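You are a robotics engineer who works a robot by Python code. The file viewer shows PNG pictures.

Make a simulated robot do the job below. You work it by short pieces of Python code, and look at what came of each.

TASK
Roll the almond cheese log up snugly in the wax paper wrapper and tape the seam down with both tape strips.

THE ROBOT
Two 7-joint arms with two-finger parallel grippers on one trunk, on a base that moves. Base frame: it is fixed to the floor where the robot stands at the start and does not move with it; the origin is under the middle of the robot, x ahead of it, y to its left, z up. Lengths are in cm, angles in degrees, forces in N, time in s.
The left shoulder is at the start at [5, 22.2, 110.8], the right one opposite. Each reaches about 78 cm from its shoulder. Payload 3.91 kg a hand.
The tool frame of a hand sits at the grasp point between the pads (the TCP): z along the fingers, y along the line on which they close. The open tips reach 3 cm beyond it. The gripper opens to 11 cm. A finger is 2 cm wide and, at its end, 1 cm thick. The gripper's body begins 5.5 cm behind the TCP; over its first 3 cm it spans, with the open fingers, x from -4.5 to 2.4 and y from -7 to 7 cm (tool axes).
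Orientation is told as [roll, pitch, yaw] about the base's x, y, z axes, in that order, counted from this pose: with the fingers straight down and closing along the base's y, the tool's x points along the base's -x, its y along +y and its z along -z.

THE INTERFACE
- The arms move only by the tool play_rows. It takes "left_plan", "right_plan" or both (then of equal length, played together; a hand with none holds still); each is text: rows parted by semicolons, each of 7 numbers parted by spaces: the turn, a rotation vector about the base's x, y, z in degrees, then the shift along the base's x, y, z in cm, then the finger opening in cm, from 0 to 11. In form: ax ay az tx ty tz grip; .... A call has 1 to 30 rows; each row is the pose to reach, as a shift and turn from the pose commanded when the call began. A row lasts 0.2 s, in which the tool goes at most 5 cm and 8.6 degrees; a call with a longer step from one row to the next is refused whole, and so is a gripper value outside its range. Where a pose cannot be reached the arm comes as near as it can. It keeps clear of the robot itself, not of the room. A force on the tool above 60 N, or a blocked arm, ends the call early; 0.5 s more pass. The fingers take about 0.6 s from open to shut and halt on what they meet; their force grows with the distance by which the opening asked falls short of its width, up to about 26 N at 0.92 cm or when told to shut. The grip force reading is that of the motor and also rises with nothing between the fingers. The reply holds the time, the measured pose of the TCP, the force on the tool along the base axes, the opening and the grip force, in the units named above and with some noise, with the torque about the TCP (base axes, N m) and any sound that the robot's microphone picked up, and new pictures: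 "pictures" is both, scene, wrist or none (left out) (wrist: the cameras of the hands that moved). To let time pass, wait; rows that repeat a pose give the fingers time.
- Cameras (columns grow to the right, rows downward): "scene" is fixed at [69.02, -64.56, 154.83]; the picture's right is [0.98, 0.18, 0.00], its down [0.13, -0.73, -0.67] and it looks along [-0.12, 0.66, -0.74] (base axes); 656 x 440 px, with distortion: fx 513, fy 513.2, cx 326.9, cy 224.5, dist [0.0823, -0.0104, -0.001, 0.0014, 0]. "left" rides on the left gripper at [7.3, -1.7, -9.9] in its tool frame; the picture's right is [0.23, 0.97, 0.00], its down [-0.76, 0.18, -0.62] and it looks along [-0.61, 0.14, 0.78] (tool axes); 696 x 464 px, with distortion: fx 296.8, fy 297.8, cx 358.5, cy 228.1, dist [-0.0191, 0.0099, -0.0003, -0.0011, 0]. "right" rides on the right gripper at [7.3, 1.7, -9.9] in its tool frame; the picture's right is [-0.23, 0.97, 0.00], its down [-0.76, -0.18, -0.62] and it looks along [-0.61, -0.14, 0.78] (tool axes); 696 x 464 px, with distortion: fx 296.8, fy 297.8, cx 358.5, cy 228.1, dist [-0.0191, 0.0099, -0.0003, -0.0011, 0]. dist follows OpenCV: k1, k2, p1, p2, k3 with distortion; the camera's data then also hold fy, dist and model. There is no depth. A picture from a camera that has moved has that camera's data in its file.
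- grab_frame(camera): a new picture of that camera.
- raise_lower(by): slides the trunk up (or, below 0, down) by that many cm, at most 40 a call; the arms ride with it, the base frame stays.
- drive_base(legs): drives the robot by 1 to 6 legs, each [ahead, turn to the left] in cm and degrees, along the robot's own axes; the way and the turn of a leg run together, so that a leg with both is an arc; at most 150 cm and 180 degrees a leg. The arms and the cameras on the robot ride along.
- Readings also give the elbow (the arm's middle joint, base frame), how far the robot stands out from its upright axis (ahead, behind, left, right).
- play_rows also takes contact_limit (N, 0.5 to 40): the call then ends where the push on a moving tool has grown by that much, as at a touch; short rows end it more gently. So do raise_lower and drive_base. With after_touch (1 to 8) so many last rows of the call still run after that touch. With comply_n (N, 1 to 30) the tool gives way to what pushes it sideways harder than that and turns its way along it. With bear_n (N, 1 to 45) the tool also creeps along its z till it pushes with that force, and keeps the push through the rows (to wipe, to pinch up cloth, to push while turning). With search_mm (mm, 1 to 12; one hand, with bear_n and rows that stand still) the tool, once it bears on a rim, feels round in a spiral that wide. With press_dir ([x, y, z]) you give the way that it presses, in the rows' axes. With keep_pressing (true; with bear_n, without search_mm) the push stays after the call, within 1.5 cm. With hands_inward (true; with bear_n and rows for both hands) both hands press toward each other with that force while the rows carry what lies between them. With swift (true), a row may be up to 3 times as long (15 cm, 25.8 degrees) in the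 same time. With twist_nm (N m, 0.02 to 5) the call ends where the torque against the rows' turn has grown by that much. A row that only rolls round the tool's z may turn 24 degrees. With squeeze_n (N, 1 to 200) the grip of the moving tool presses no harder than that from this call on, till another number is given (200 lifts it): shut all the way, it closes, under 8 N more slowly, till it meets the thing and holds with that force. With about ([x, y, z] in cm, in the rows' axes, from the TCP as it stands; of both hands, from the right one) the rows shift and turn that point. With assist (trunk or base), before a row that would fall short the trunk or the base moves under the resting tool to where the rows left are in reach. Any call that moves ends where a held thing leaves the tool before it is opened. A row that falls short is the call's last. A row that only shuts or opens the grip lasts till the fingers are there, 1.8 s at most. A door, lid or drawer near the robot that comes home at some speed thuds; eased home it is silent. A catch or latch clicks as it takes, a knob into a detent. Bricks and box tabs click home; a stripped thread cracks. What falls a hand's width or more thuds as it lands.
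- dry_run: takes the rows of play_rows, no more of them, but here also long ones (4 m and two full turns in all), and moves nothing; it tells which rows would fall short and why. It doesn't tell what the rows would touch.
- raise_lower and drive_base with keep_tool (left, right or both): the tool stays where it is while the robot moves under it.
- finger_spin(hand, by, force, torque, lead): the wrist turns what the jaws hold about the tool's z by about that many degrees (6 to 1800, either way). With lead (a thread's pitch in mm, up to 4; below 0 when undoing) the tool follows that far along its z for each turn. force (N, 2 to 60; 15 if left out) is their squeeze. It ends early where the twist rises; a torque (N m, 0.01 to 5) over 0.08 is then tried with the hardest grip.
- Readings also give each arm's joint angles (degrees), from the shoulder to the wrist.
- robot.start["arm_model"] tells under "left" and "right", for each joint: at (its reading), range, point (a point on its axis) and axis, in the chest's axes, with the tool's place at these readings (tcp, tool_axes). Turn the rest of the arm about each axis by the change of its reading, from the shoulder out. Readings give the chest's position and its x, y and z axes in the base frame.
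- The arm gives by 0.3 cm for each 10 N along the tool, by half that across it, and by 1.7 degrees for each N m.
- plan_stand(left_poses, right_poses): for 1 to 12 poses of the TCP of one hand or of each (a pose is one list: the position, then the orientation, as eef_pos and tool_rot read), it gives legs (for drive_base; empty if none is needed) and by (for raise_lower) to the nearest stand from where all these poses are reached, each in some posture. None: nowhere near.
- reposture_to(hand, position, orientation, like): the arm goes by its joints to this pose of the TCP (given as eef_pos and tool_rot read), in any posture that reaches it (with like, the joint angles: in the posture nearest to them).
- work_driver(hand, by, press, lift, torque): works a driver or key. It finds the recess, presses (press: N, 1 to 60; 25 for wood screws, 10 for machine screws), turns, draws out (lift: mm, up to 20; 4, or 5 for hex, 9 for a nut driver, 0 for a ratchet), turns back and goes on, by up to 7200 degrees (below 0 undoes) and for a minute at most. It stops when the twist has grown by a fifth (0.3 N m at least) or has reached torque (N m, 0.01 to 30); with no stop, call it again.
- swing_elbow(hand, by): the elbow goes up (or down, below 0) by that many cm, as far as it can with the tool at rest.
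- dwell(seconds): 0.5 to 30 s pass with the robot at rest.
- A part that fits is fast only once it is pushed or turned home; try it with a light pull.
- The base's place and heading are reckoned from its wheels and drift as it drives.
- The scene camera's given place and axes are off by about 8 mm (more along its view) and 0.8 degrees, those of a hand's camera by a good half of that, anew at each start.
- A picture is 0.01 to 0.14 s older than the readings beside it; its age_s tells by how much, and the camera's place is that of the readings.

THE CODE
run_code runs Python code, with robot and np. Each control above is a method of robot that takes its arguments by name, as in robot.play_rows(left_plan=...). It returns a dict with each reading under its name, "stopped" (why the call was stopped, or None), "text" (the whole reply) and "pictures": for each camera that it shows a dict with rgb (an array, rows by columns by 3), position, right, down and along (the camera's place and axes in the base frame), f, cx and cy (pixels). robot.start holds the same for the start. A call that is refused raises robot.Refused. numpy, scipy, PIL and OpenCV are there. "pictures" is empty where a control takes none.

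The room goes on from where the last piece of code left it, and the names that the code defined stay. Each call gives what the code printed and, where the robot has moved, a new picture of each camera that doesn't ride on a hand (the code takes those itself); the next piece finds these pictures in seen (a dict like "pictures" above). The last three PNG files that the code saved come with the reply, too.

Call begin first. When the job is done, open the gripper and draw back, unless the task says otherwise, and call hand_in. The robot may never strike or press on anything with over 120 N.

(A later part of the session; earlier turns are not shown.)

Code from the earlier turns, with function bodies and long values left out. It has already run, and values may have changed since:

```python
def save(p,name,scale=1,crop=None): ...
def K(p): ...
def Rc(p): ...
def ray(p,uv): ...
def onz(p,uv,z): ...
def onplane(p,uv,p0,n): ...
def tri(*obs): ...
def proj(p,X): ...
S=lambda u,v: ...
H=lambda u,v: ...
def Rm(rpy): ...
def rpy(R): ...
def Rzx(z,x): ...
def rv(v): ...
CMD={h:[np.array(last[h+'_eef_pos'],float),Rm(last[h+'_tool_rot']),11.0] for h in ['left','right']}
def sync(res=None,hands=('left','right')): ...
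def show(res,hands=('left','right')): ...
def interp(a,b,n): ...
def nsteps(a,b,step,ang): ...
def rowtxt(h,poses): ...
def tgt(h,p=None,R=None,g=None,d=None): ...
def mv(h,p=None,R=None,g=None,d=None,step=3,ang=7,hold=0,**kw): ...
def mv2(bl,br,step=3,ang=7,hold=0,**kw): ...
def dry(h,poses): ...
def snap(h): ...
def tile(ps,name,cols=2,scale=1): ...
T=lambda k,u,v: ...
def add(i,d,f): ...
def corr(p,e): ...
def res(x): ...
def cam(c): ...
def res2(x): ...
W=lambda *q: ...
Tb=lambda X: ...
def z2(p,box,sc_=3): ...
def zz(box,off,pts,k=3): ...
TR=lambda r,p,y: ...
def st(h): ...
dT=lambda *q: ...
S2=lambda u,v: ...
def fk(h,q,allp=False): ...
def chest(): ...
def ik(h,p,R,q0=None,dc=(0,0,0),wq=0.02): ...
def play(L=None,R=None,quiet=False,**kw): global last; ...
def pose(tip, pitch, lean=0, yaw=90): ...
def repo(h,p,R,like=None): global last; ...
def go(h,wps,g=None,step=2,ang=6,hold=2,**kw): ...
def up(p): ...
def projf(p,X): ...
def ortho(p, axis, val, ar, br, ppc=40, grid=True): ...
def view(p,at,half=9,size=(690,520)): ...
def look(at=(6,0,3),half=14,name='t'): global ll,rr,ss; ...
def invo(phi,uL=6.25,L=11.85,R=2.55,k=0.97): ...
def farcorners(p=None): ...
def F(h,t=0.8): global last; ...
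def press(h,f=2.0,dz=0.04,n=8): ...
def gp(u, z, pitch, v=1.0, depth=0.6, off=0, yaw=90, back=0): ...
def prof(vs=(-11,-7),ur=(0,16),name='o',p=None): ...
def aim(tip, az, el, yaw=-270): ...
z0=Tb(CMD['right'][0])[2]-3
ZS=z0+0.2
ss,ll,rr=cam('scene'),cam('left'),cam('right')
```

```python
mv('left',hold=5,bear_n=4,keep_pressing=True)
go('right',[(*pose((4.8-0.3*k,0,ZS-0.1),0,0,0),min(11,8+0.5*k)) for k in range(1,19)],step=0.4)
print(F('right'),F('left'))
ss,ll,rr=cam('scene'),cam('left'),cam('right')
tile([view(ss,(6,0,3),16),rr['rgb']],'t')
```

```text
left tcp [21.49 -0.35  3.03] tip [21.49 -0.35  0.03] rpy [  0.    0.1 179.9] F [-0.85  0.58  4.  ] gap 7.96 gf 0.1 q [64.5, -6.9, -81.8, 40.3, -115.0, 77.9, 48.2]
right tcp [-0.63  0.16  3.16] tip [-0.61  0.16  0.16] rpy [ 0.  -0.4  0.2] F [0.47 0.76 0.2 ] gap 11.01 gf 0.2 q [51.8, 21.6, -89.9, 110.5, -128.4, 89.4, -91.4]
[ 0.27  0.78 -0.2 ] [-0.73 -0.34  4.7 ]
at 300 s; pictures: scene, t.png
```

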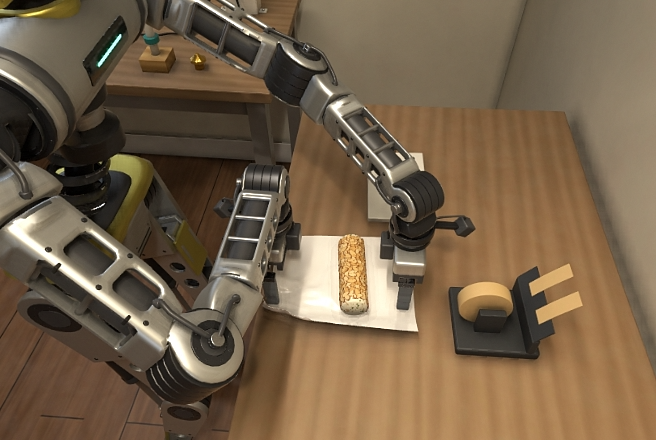

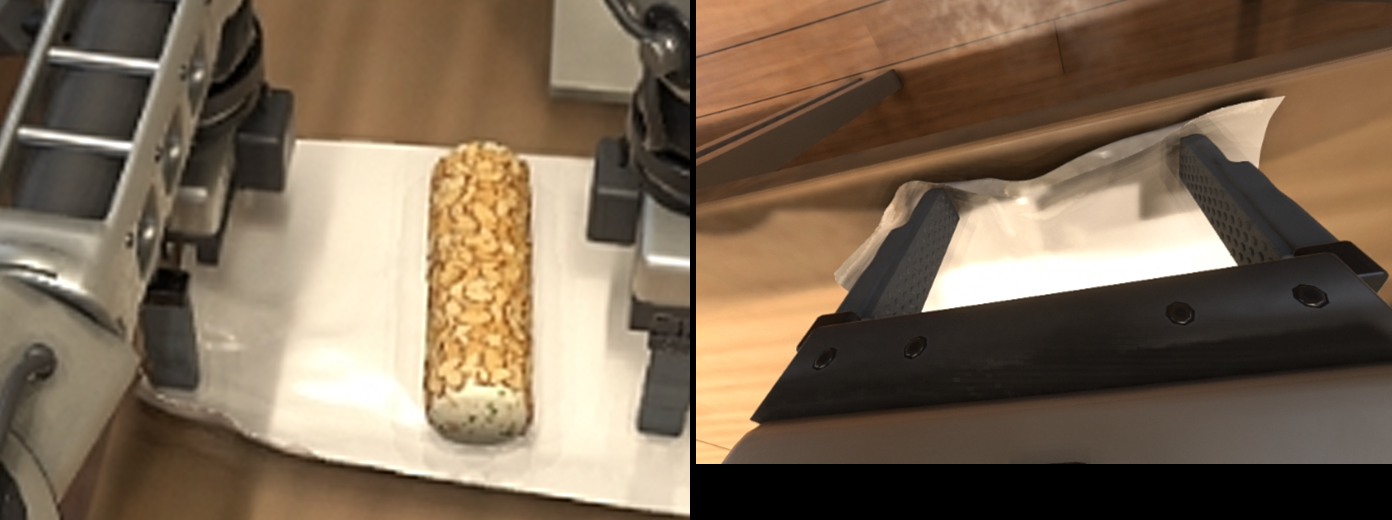

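```python
go('right',[pose((-3.6,0,ZS-0.1),0,0,0)],step=0.3,quiet=True)
go('right',[pose((-5,0,1.5),0,0,0),pose((-5,-4,10),0,0,0),pose((-3,-22,11),0,-20,10)],step=1.2)
print(F('right'),F('left'))
ss,ll,rr=cam('scene'),cam('left'),cam('right')
tile([view(ss,(8,0,3),17),rr['rgb']],'t')
```

```text
right tcp [ -3.09 -22.8   13.78] tip [ -3.08 -21.77  10.96] rpy [19.6 -3.6  9.3] F [-0.59  0.15 -0.2 ] gap 11.02 gf 0.1 q [51.5, 87.9, -74.8, 135.1, -93.2, 60.0, -146.5]
[-0.01  1.   -0.2 ] [-0.47 -0.76  4.1 ]
at 310 s; pictures: scene, t.png
```

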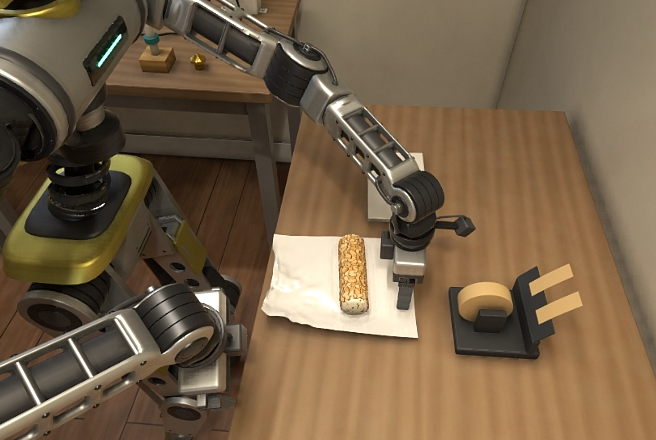

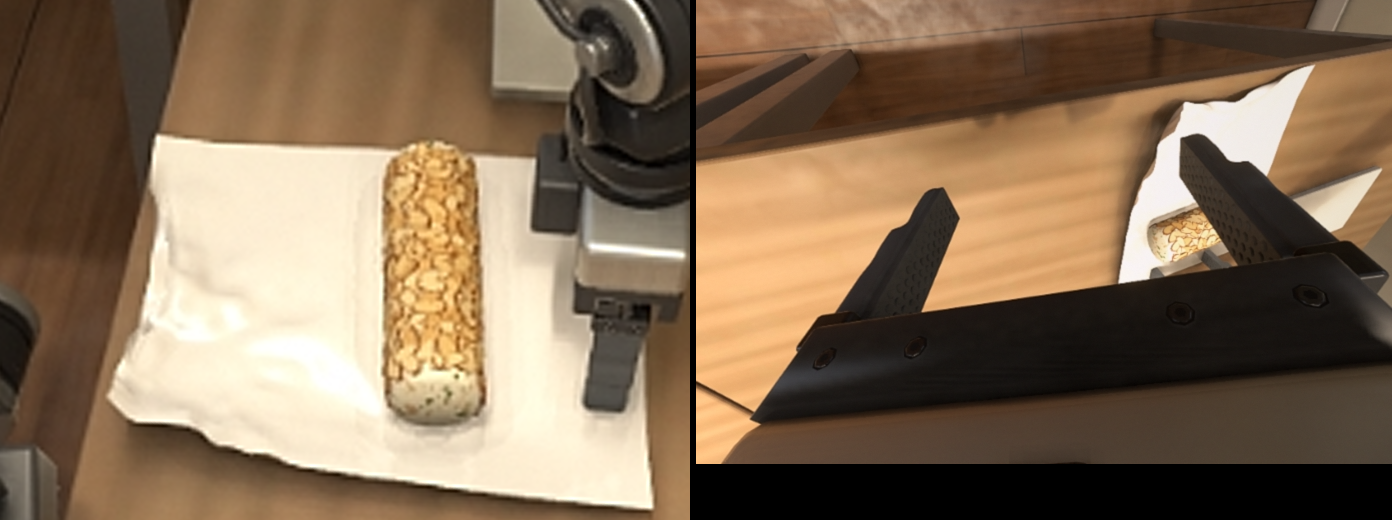

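```python
def stroke(v,g,u0=8.0,u1=-3.8,dv=0):
    mv('right',g=g,hold=3,quiet=True)
    go('right',[pose((u0-1,v,7),0,0,0),pose((u0,v,2.5),0,0,0),pose((u0,v,ZS),0,0,0)],step=1.2,quiet=True)
    go('right',[pose((u1,v+dv,ZS-0.05),0,0,0)],step=0.4,quiet=True,hold=0)
    go('right',[pose((u1-1.2,v+dv,1.5),0,0,0),pose((u1-1,v,7),0,0,0)],step=1.2,quiet=True)
go('right',[pose((-1,-12,9),0,0,0)],step=2,quiet=True)
stroke(-5.0,7.6)
stroke(-2.7,9.0)
go('right',[pose((-3,-22,11),0,-20,10)],step=2)
print(F('right'),F('left'))
ss,ll,rr=cam('scene'),cam('left'),cam('right')
tile([view(ss,(8,0,3),17),rr['rgb']],'t')
```

```text
right tcp [ -3.11 -23.01  13.72] tip [ -3.1  -21.98  10.9 ] rpy [19.7 -3.4  9.2] F [ 0.07 -0.31 -0.4 ] gap 8.98 gf 0.0 q [49.9, 87.9, -73.3, 134.8, -92.9, 60.1, -146.9]
[-1.08  0.29 -0.2 ] [-0.26  0.52  4.  ]
at 342 s; pictures: scene, t.png
```

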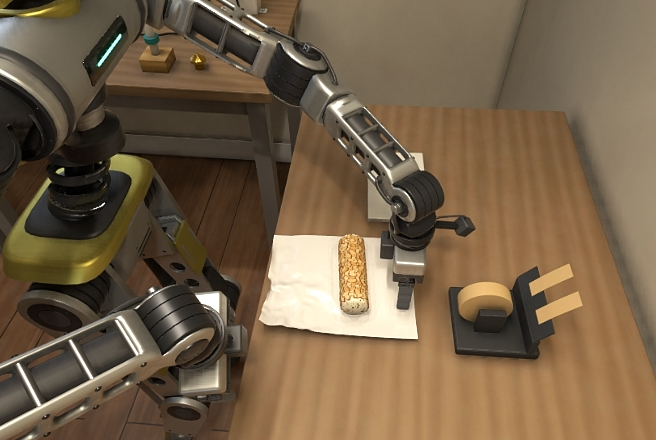

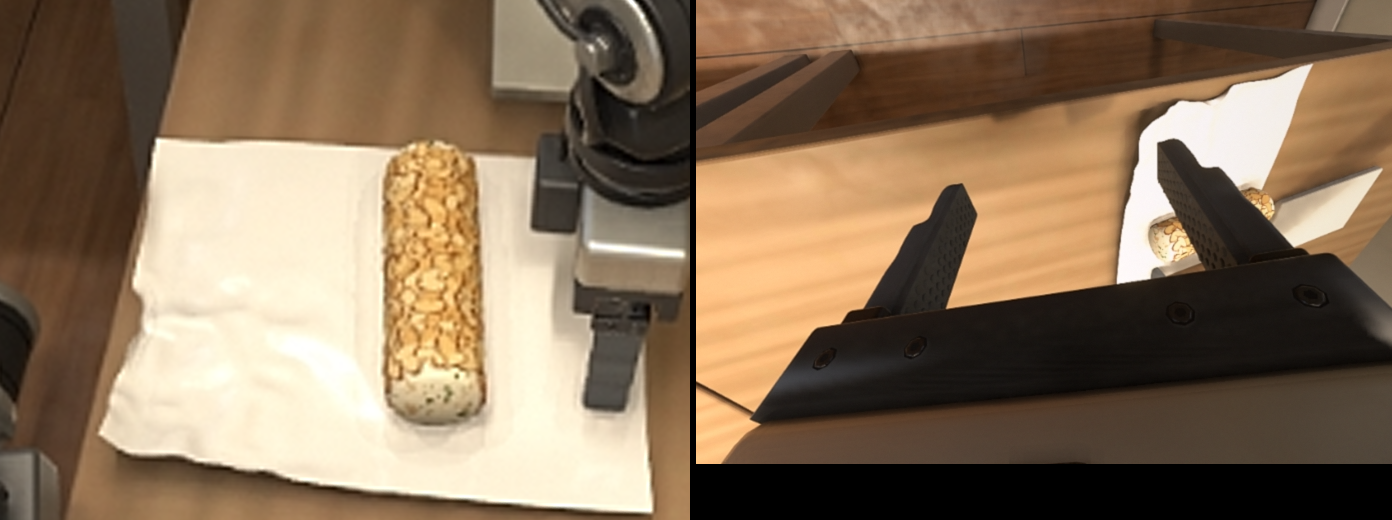

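```python
go('right',[pose((2,-3,9),10,0,0)],step=2)
rr=cam('right');tile([ortho(rr,'z',0.2,(-6,12),(-13,12),36),ortho(ss,'z',0.2,(-6,12),(-13,12),36)],'o')
```

```text
right tcp [ 2.56 -2.94 11.9 ] tip [ 2.05 -2.95  8.94] rpy [-0.2  9.8 -0. ] F [0.25 0.58 0.  ] gap 8.98 gf 0.1 q [61.4, 26.2, -79.6, 110.6, -105.2, 97.7, -98.5]
at 345 s; pictures: scene, o.png
```

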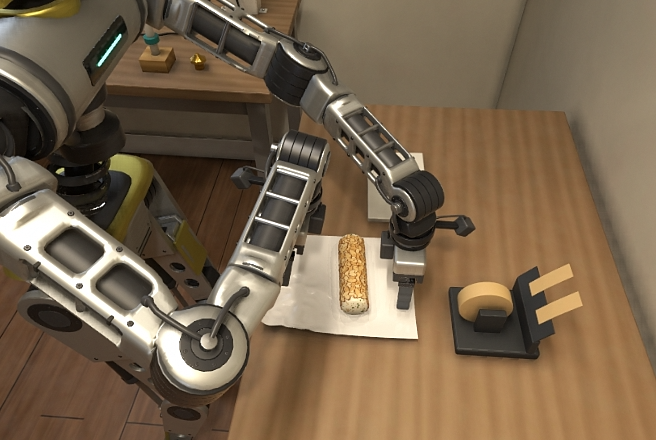

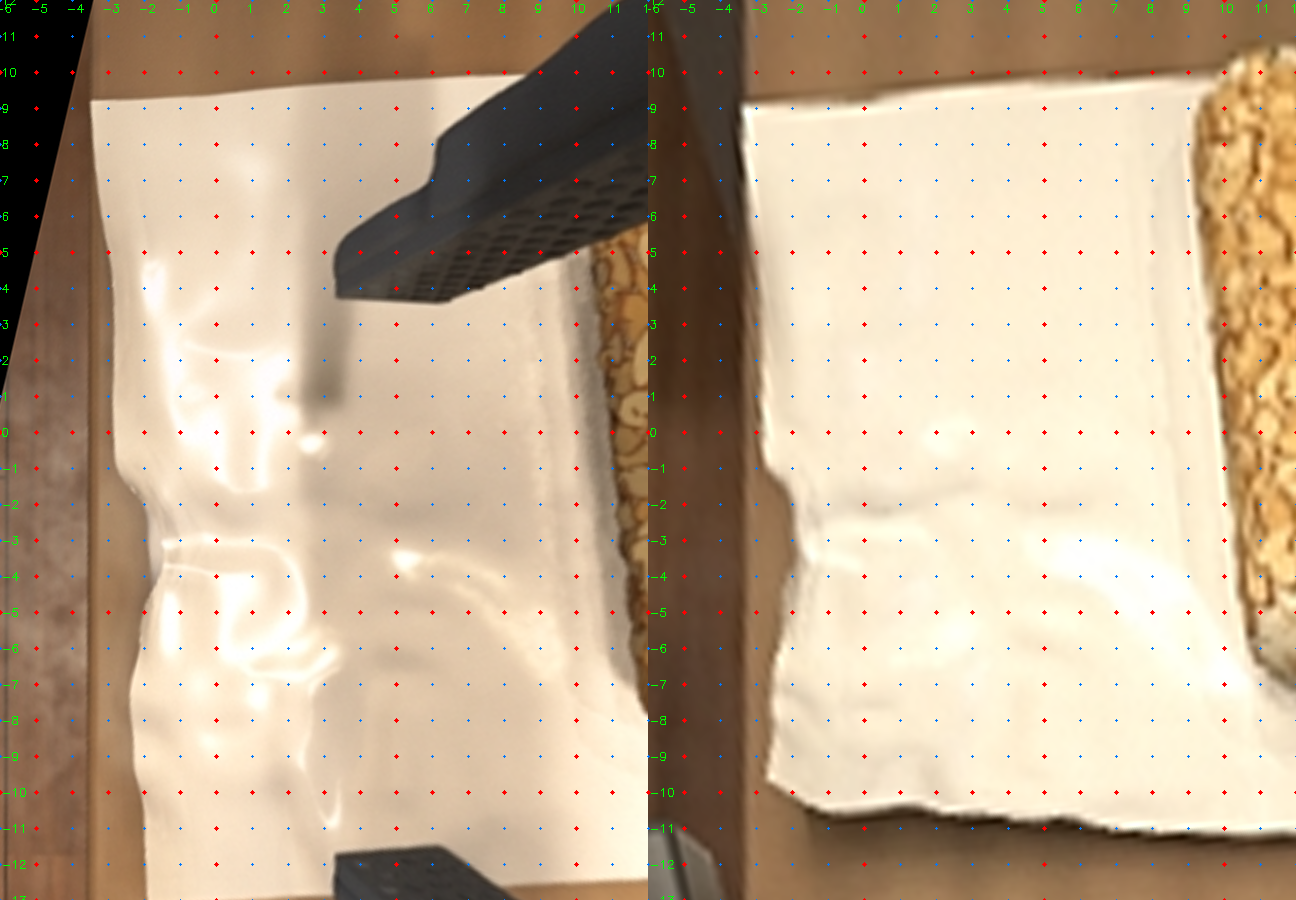

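```python
ZS=0.25
stroke(-7.0,6.4,u0=8.3,dv=-0.5)
stroke(-7.7,4.4,u0=8.3,dv=-0.5)
go('right',[pose((2,-3,9),10,0,0)],g=11,step=2,hold=4)
print(F('right'),F('left'))
ss,rr=cam('scene'),cam('right');tile([ortho(rr,'z',0.2,(-6,12),(-14,12),36),ortho(ss,'z',0.2,(-6,12),(-14,12),36)],'o')
```

```text
right tcp [ 2.33 -2.84 11.9 ] tip [ 1.81 -2.86  8.94] rpy [-0.4  9.8 -0.2] F [ 0.26  0.68 -1.2 ] gap 10.98 gf 0.0 q [60.5, 26.0, -78.6, 110.7, -105.7, 98.7, -98.3]
[ 0.01 -1.    0.1 ] [-0.09 -1.1   4.5 ]
at 375 s; pictures: scene, o.png
```

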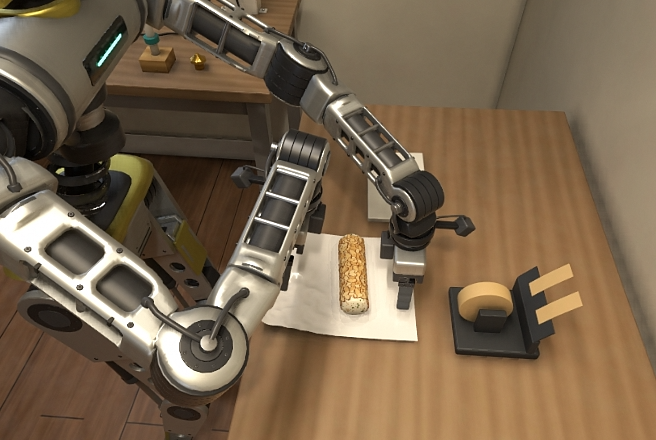

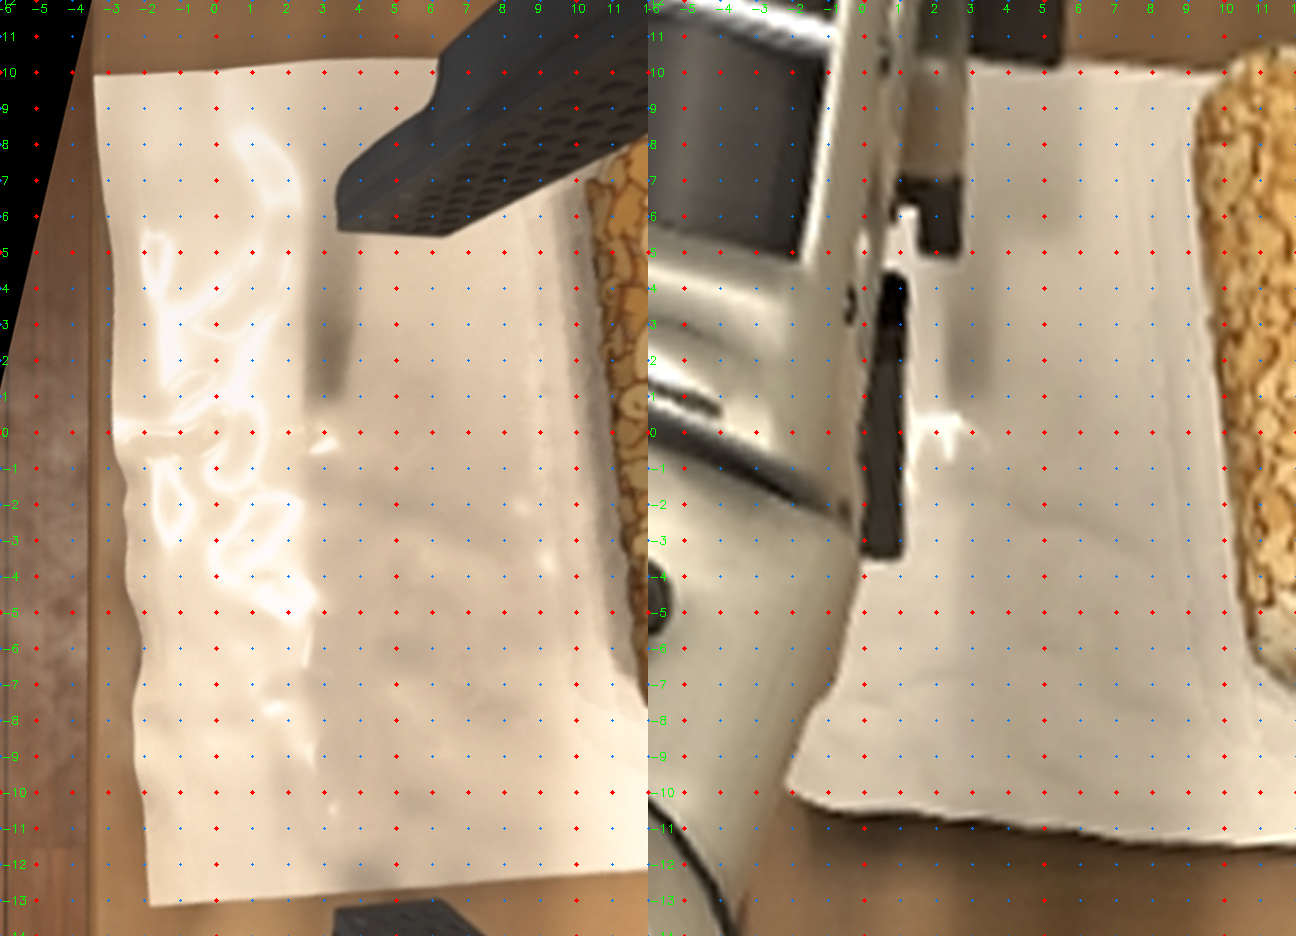

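```python
go('right',[pose((7,-24,14),0,0,0)],step=2,quiet=True)
go('right',[pose((7,-24,14),0,-50*k/6,-45*k) for k in range(1,7)],step=3,ang=8,quiet=True)
go('right',[(*pose((8,-18,7),0,-60,-270),9)],step=2)
r=mv('left',p=CMD['left'][0]+dT(-4.3,0.2,0),R=rv([0,0,-3.3])@CMD['left'][1],step=0.2,bear_n=3)
mv('left',d=[0,0,11],step=1.5,hold=2)
ss,ll,rr=cam('scene'),cam('left'),cam('right')
tile([ortho(ss,'z',0,(-9,21),(-14,14),23),ortho(ll,'z',0,(-9,21),(-14,14),23),ortho(ss,'z',2.5,(-9,21),(-14,14),23),ortho(ll,'z',2.5,(-9,21),(-14,14),23)],'o')
```

```text
right tcp [  8.02 -20.35   8.47] tip [  8.03 -17.75   6.97] rpy [  0.2 -60.1  89.6] F [-0.17  0.32  0.1 ] gap 8.95 gf 0.1 q [39.2, 66.0, -69.3, 89.8, -40.5, 57.1, 76.8]
left tcp [17.24  0.05  3.05] tip [17.25  0.05  0.05] rpy [ -0.1   0.2 176.5] F [ 0.45 -0.64  3.  ] gap 7.95 gf 0.0 q [62.2, 1.1, -84.0, 59.9, -117.0, 80.6, 56.6]
left tcp [17.07 -0.09 13.97] tip [17.08 -0.08 10.97] rpy [ -0.1   0.1 176.5] F [-0.87  0.38  0.  ] gap 7.96 gf 0.1 q [71.4, 4.5, -78.8, 71.9, -110.7, 93.0, 62.0]
at 395 s; pictures: scene, o.png
```

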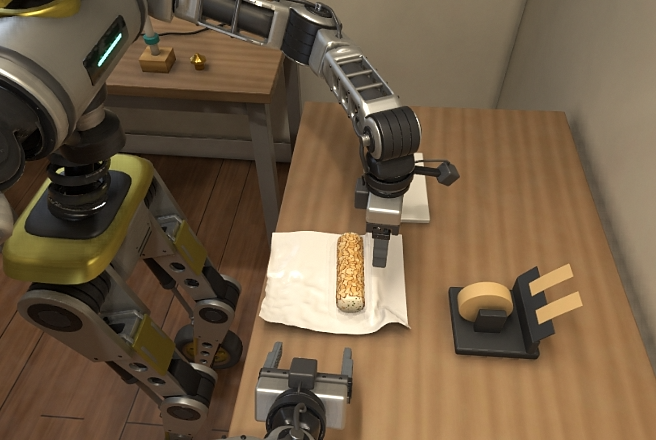

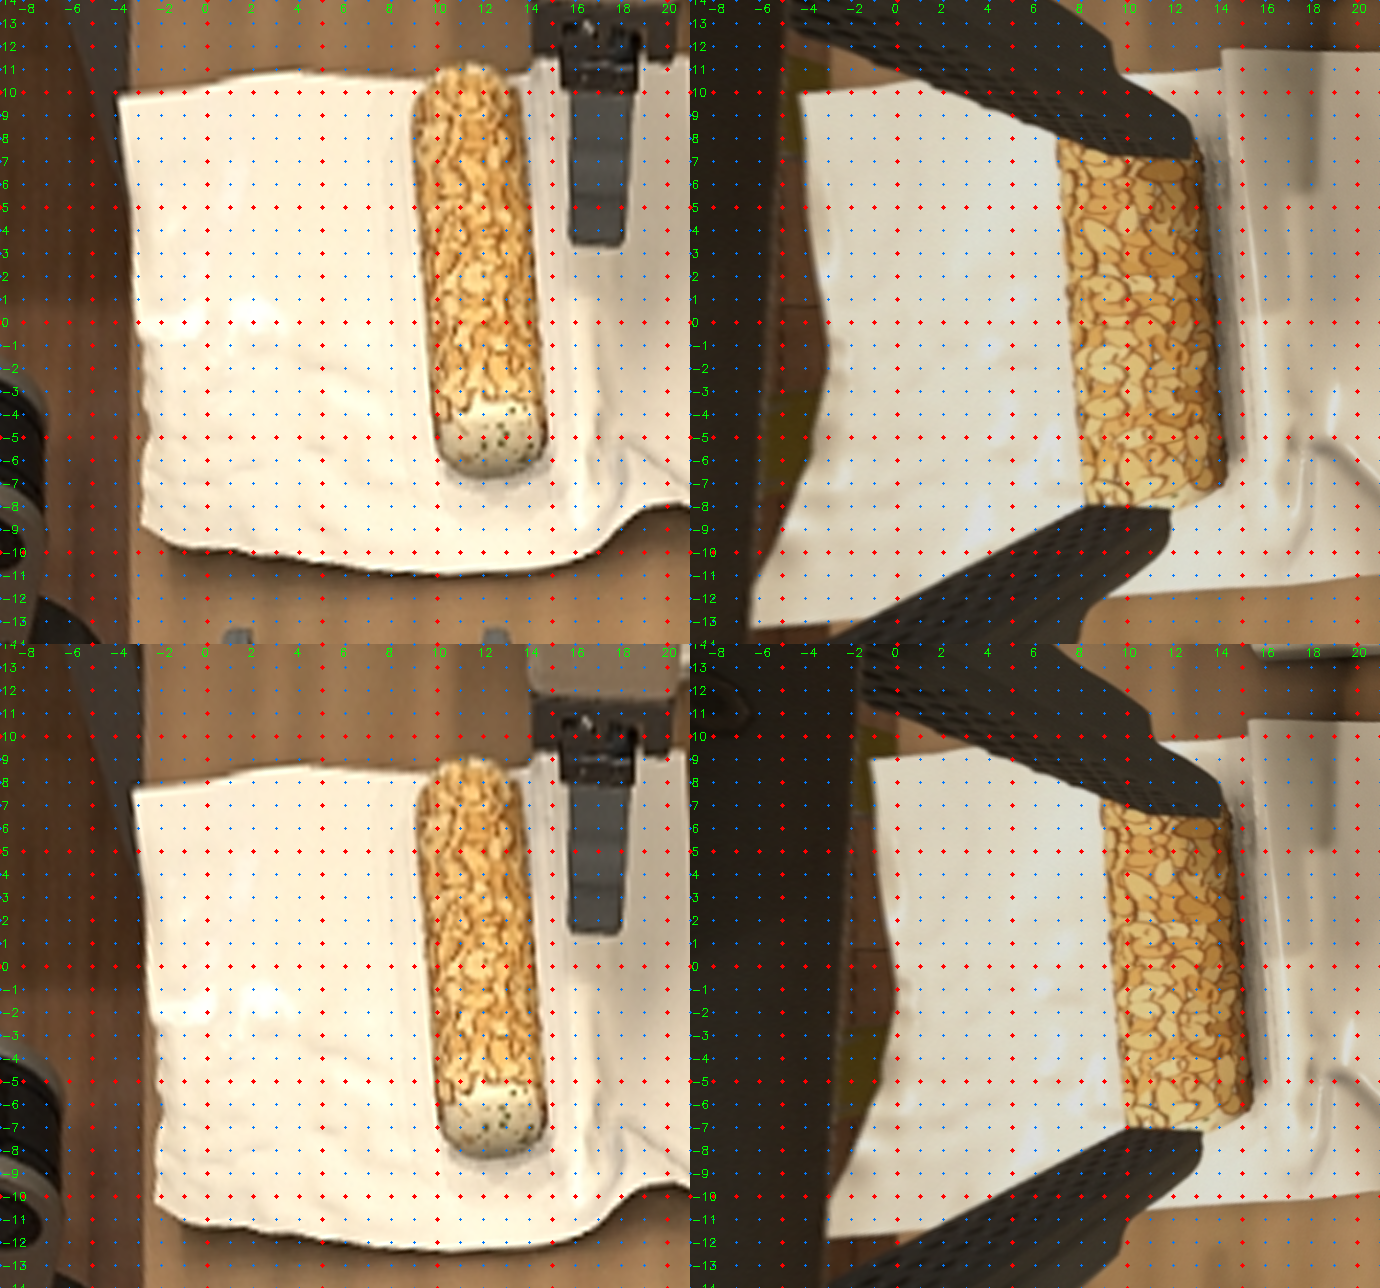

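```python
go('left',[pose((22,6,14),0,0,177)],step=2,quiet=True)
look(at=(15,-2,2),half=13)
```

```text
at 397 s; pictures: scene, t.png
```

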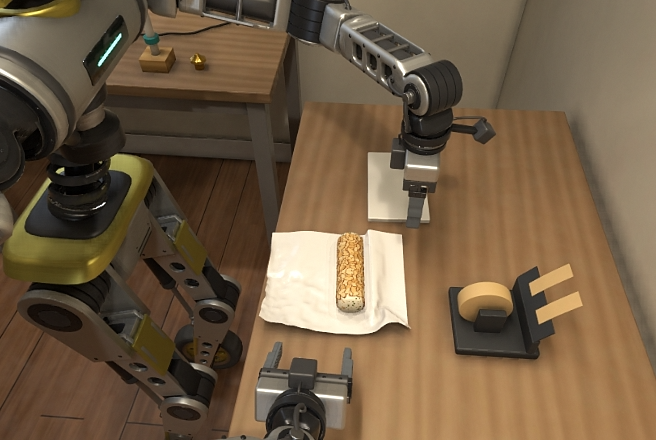

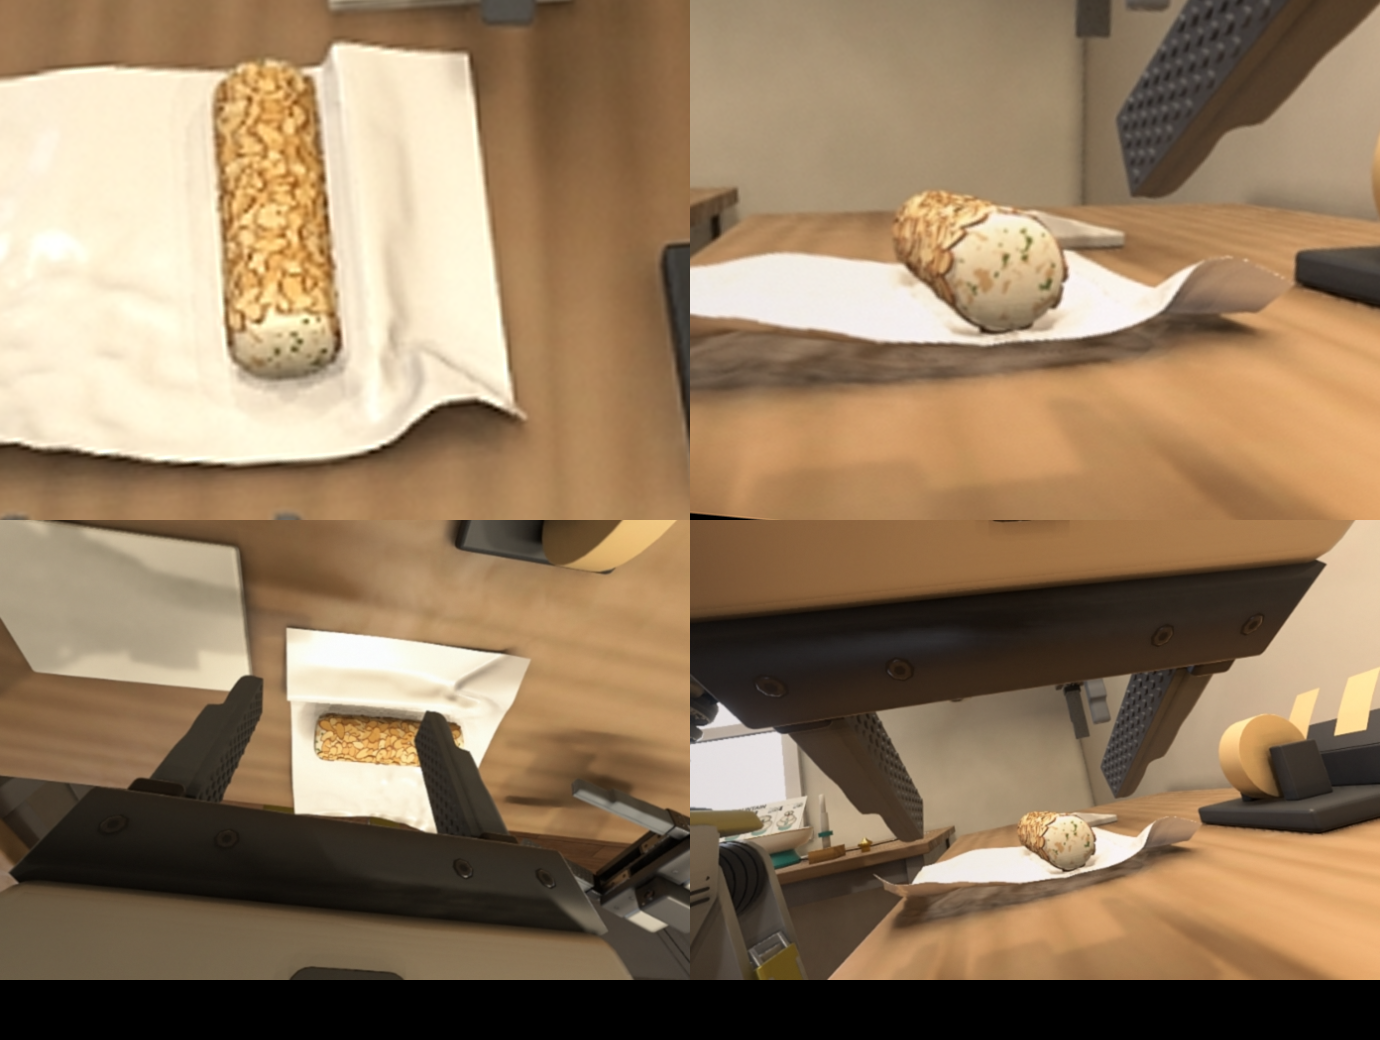

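```python
mv('left',g=6.6,hold=2,quiet=True,squeeze_n=200)
go('left',[pose((15,3,13),0,0,135),pose((12.0,0.3,9),0,0,94.7)],step=2,ang=8,quiet=True)
go('left',[pose((12.0,0.3,5),0,0,94.7)],step=1.2,quiet=True)
go('left',[pose((12.0,0.3,1.5),0,0,94.7)],step=0.4,contact_limit=4,hold=0)
mv('left',g=0,hold=3,squeeze_n=9)
mv('left',d=[0,0,6],step=0.8,hold=2);print(F('left'))
save(cam('left'),'l',1.2)
```

```text
left tcp [12.05  0.18  4.5 ] tip [12.04  0.2   1.5 ] rpy [ 0.1 -0.4 95.1] F [ 0.02  0.2  -0.3 ] gap 6.56 gf 0.1 q [66.0, 7.1, -92.4, 77.9, -112.3, 80.6, -11.5]
left tcp [11.97  0.23  4.46] tip [11.97  0.25  1.46] rpy [ 0.1 -0.4 95.1] F [-0.41 -0.07 -0.2 ] gap 4.96 gf 8.4 q [66.0, 7.0, -92.4, 77.7, -112.3, 80.5, -11.7]
left tcp [12.03  0.12 10.53] tip [12.02  0.15  7.53] rpy [ 0.2 -0.5 94.9] F [ 0.12  0.19 -2.4 ] gap 4.96 gf 7.9 q [70.8, 8.6, -88.0, 84.0, -108.7, 87.5, -9.3]
[ 0.07 -0.31 -2.4 ]
at 409 s; pictures: scene, l.png
```

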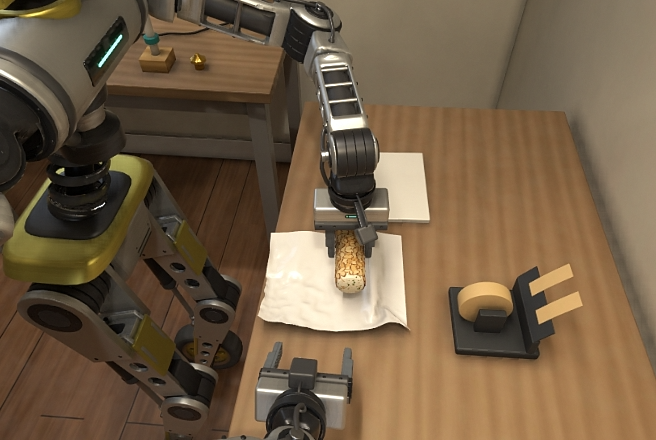

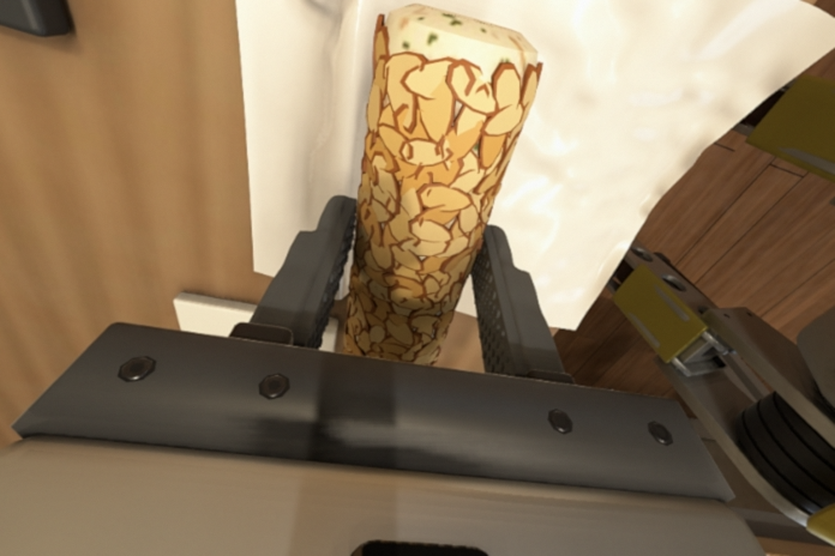

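```python
go('left',[pose((19.6,24.5,7.5),0,0,93),pose((19.6,24.5,3.6),0,0,93)],step=1.8,quiet=True)
def setdown(h,dz=0.08,n=22,thr=-0.9):
    for i in range(n):
        f=F(h,0.5)
        if f[2]>thr:
            f=F(h,1.0)
            if f[2]>thr:break
        mv(h,d=[0,0,-dz],quiet=True)
    print('down',i,f);st(h)
setdown('left')
mv('left',g=5.7,hold=2,quiet=True);mv('left',g=7.5,hold=2,quiet=True)
mv('left',d=[0,0,8],step=1.5,hold=1)
look(at=(10,-2,2),half=14)
```

```text
down 12 [-0.03 -0.4  -0.1 ]
left tcp [19.63 24.32  5.67] tip [19.61 24.34  2.67] rpy [ 0.3 -0.4 92.9] F [-0.03 -0.4  -0.1 ] gap 4.96 gf 8.4 q [67.5, 38.3, -86.6, 79.5, -105.7, 76.9, -44.3]
left tcp [19.61 24.38 13.65] tip [19.59 24.4  10.65] rpy [ 0.3 -0.4 92.9] F [ 0.17 -0.32 -0.3 ] gap 7.52 gf 0.1 q [74.6, 41.5, -83.3, 86.4, -101.3, 86.1, -42.1]
at 430 s; pictures: scene, t.png
```

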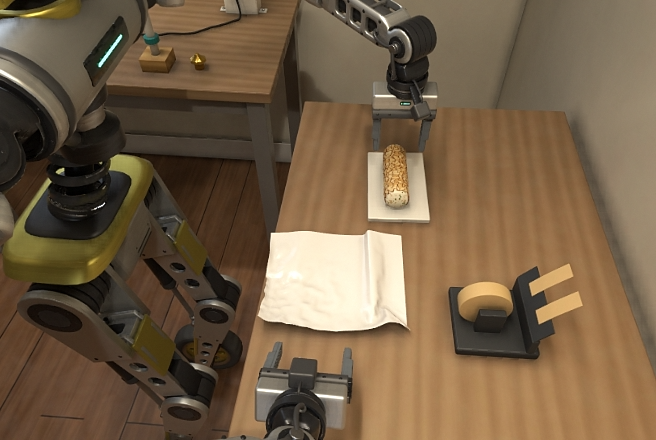

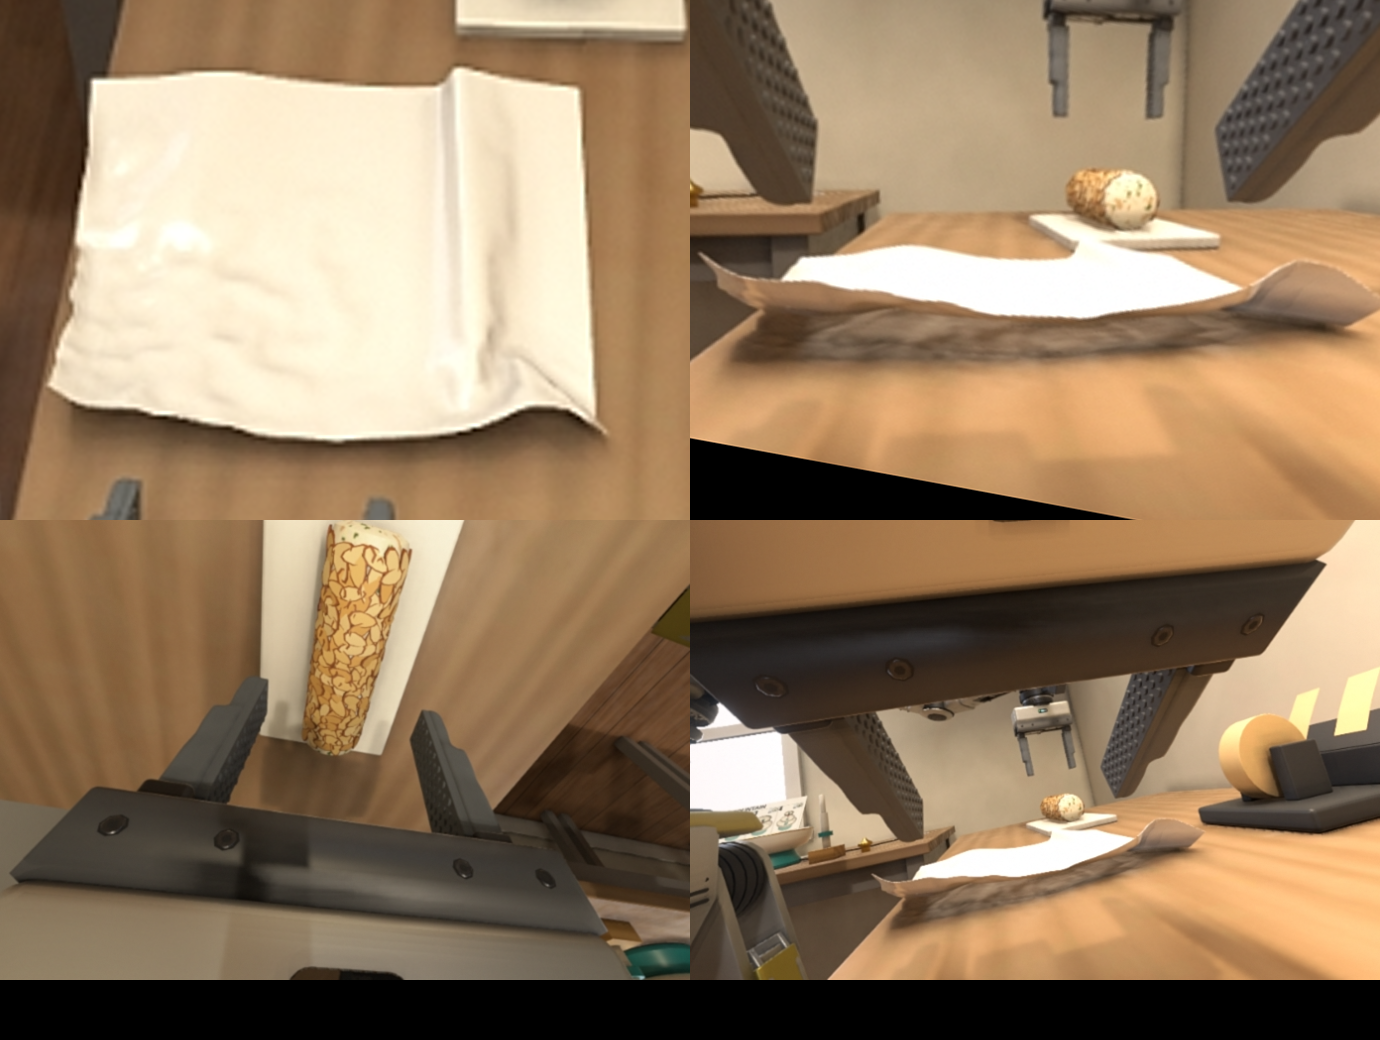

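```python
go('left',[pose((12,14,12),0,0,45),pose((1.5,1,7),0,0,0),pose((1.5,1,1.5),0,0,0)],g=8,step=2,ang=8,quiet=True)
mv('left',d=[0,0,-1.8],step=0.1,contact_limit=2.5)
mv('left',hold=6,bear_n=5,keep_pressing=True)
go('right',[pose((13,-18,12),0,-30,-225),pose((14,-8,9),0,0,-180)],step=2,ang=8)
ZS=0.28
def stroke2(v,g,u0=12.0,u1=24.2,dv=0,yaw=-180):
    mv('right',g=g,hold=4,quiet=True)
    go('right',[pose((u0,v,5),0,0,yaw),pose((u0,v,2),0,0,yaw),pose((u0,v,ZS),0,0,yaw)],step=1.2,quiet=True)
    go('right',[pose((u1,v+dv,ZS),0,0,yaw)],step=0.4,quiet=True,hold=0)
    go('right',[pose((u1+.5,v+dv,1.5),0,0,yaw),pose((u1-1,v,6),0,0,yaw)],step=1.2,quiet=True)
stroke2(0,5)
print(F('right'),F('left'))
ss,ll,rr=cam('scene'),cam('left'),cam('right')
tile([view(ss,(14,0,1),15),ortho(rr,'z',0,(5,27),(-14,14),22)],'t')
```

```text
STOPPED stopped in row 16 (left hand): the force on the tool changed by as much as was asked; the commanded pose now l
left tcp [1.48 0.72 3.01] tip [1.49 0.72 0.01] rpy [ 0.  -0.3 -0.1] F [-0.53 -0.36  0.3 ] gap 7.98 gf 0.1 q [65.8, 11.4, -102.3, 100.3, -117.3, 78.7, -85.5]
left tcp [1.49 0.67 2.99] tip [ 1.5   0.67 -0.01] rpy [ 0.  -0.2 -0.1] F [-0.11  1.01  4.9 ] gap 7.99 gf 0.0 q [65.7, 11.4, -102.3, 100.1, -117.3, 78.6, -85.7]
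right tcp [13.98 -7.91 11.77] tip [13.98 -7.9   8.77] rpy [ -0.2   0.  179.7] F [-0.65  0.66 -0.2 ] gap 8.95 gf 0.1 q [72.5, 30.9, -86.3, 96.0, -105.4, 86.1, 65.1]
[0.62 0.25 0.3 ] [-0.67 -0.85  4.2 ]
at 458 s; pictures: scene, t.png
```

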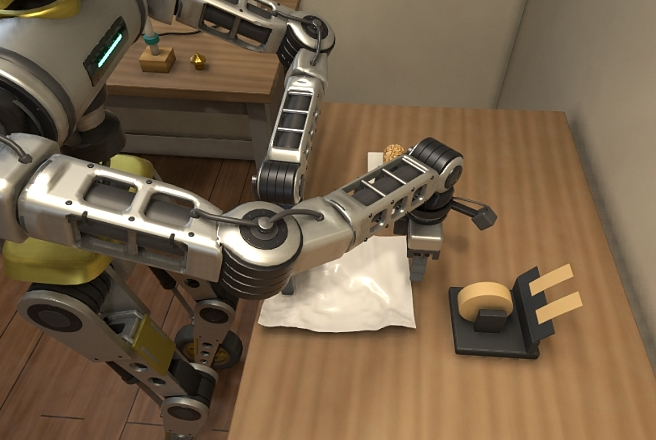

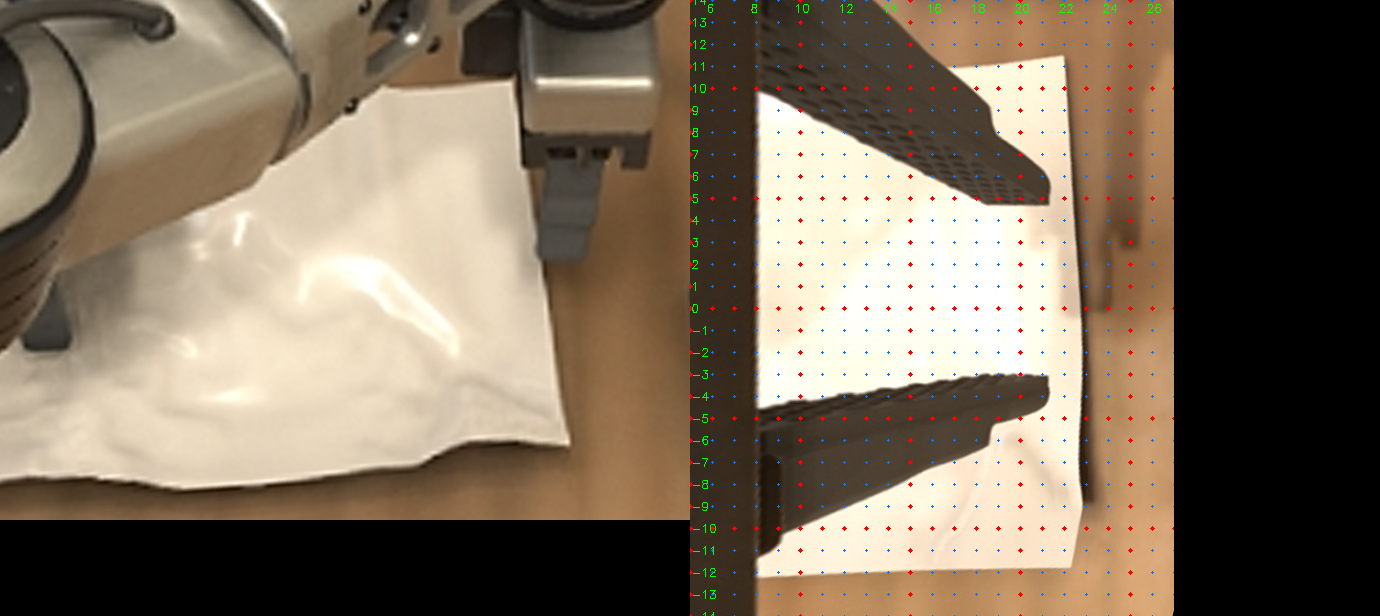

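```python
stroke2(-7.6,3.6,u0=11.5)
stroke2(7.3,3.4,u0=12.5,u1=23.5)
stroke2(-4.0,7.0,u0=12)
go('right',[pose((15,-16,10),0,-20,-210),pose((11,-21,9),0,-58,-270)],step=2,ang=8,g=11)
look(at=(10,-2,1),half=15)
```

```text
right tcp [ 10.99 -23.4   10.44] tip [ 11.   -20.85   8.86] rpy [ -0.2 -58.3  90. ] F [-0.69  0.16  0.1 ] gap 10.95 gf 0.0 q [41.7, 64.7, -64.3, 83.5, -43.8, 64.9, 80.1]
at 505 s; pictures: scene, t.png
```

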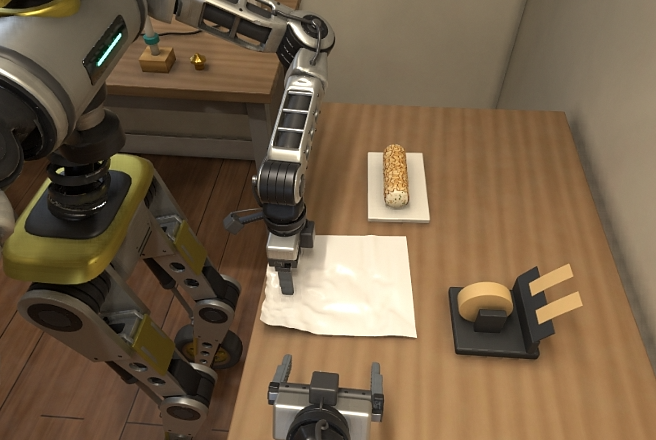

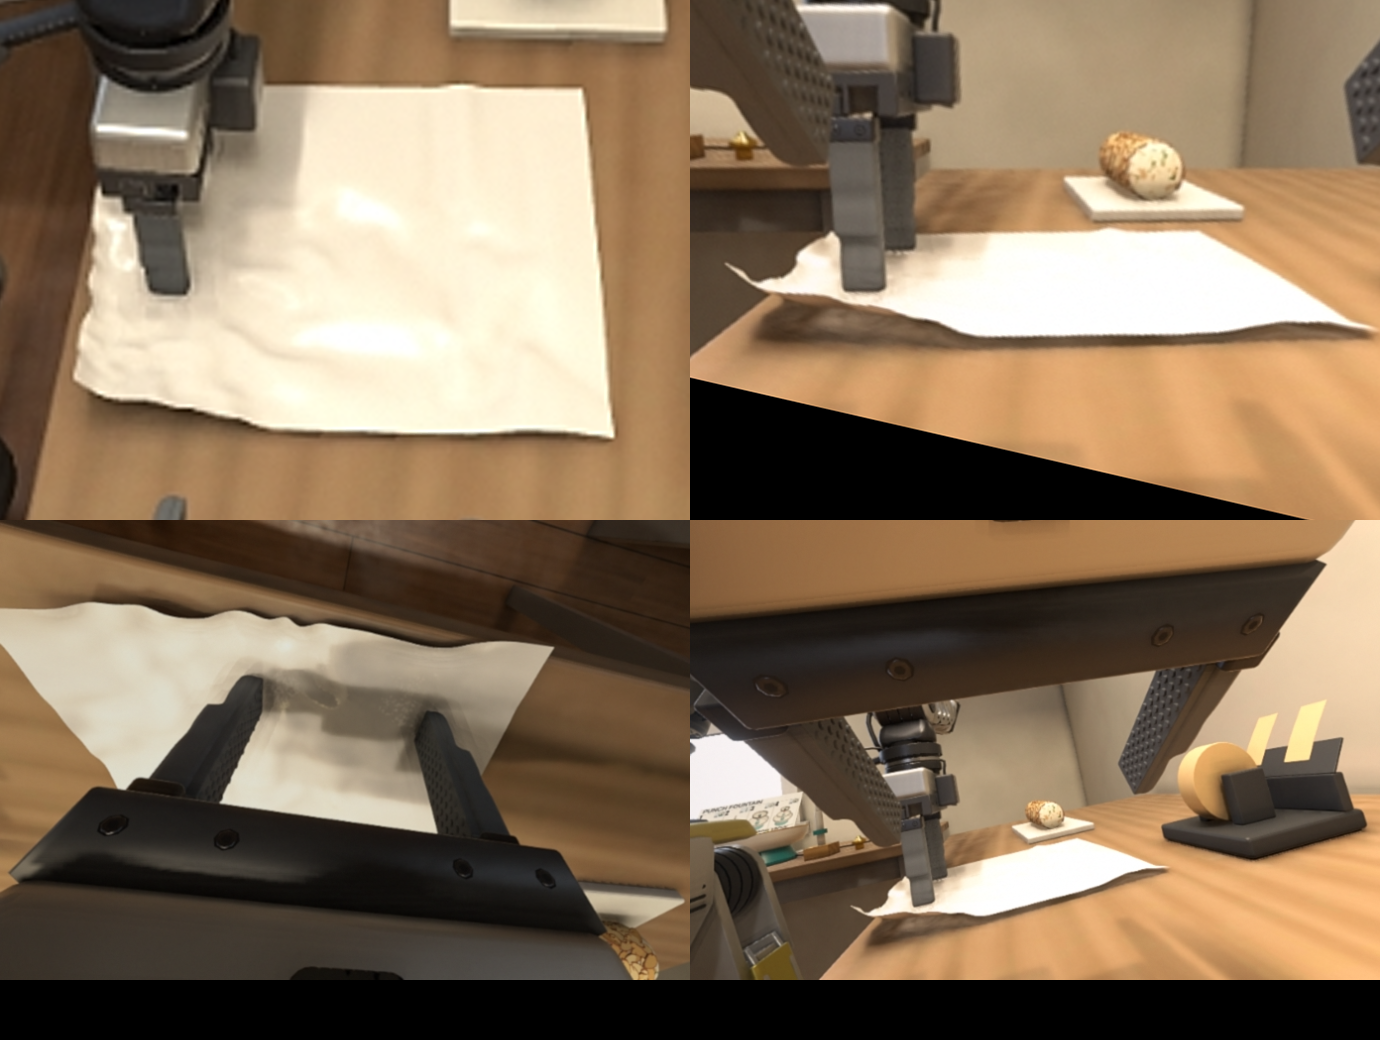

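```python
farcorners()
r=mv('left',p=CMD['left'][0]+dT(-3.6,0.7,0),R=rv([0,0,-3.2])@CMD['left'][1],step=0.2,bear_n=2.5)
mv('left',d=[0,0,10],step=1.5,hold=1,quiet=True)
go('left',[pose((8,16,13),0,0,45),pose((19.6,24.4,10),0,0,93)],g=7.5,step=2.5,ang=8,quiet=True)
farcorners()
ss,ll,rr=cam('scene'),cam('left'),cam('right')
tile([ortho(ss,'z',0,(-9,21),(-14,14),23),ortho(ll,'z',3.6,(10,30),(12,40),23)],'o')
```

```text
far edge u0 22.66 yaw 4.45 res 0.03
left tcp [-2.12  1.55  3.08] tip [-2.11  1.55  0.08] rpy [ 0.  -0.2 -3.2] F [ 0.27 -0.32  3.  ] gap 7.98 gf 0.0 q [64.8, 12.6, -104.8, 107.1, -120.2, 79.4, -82.2]
far edge u0 18.91 yaw 1.05 res 0.03
at 514 s; pictures: scene, o.png
```

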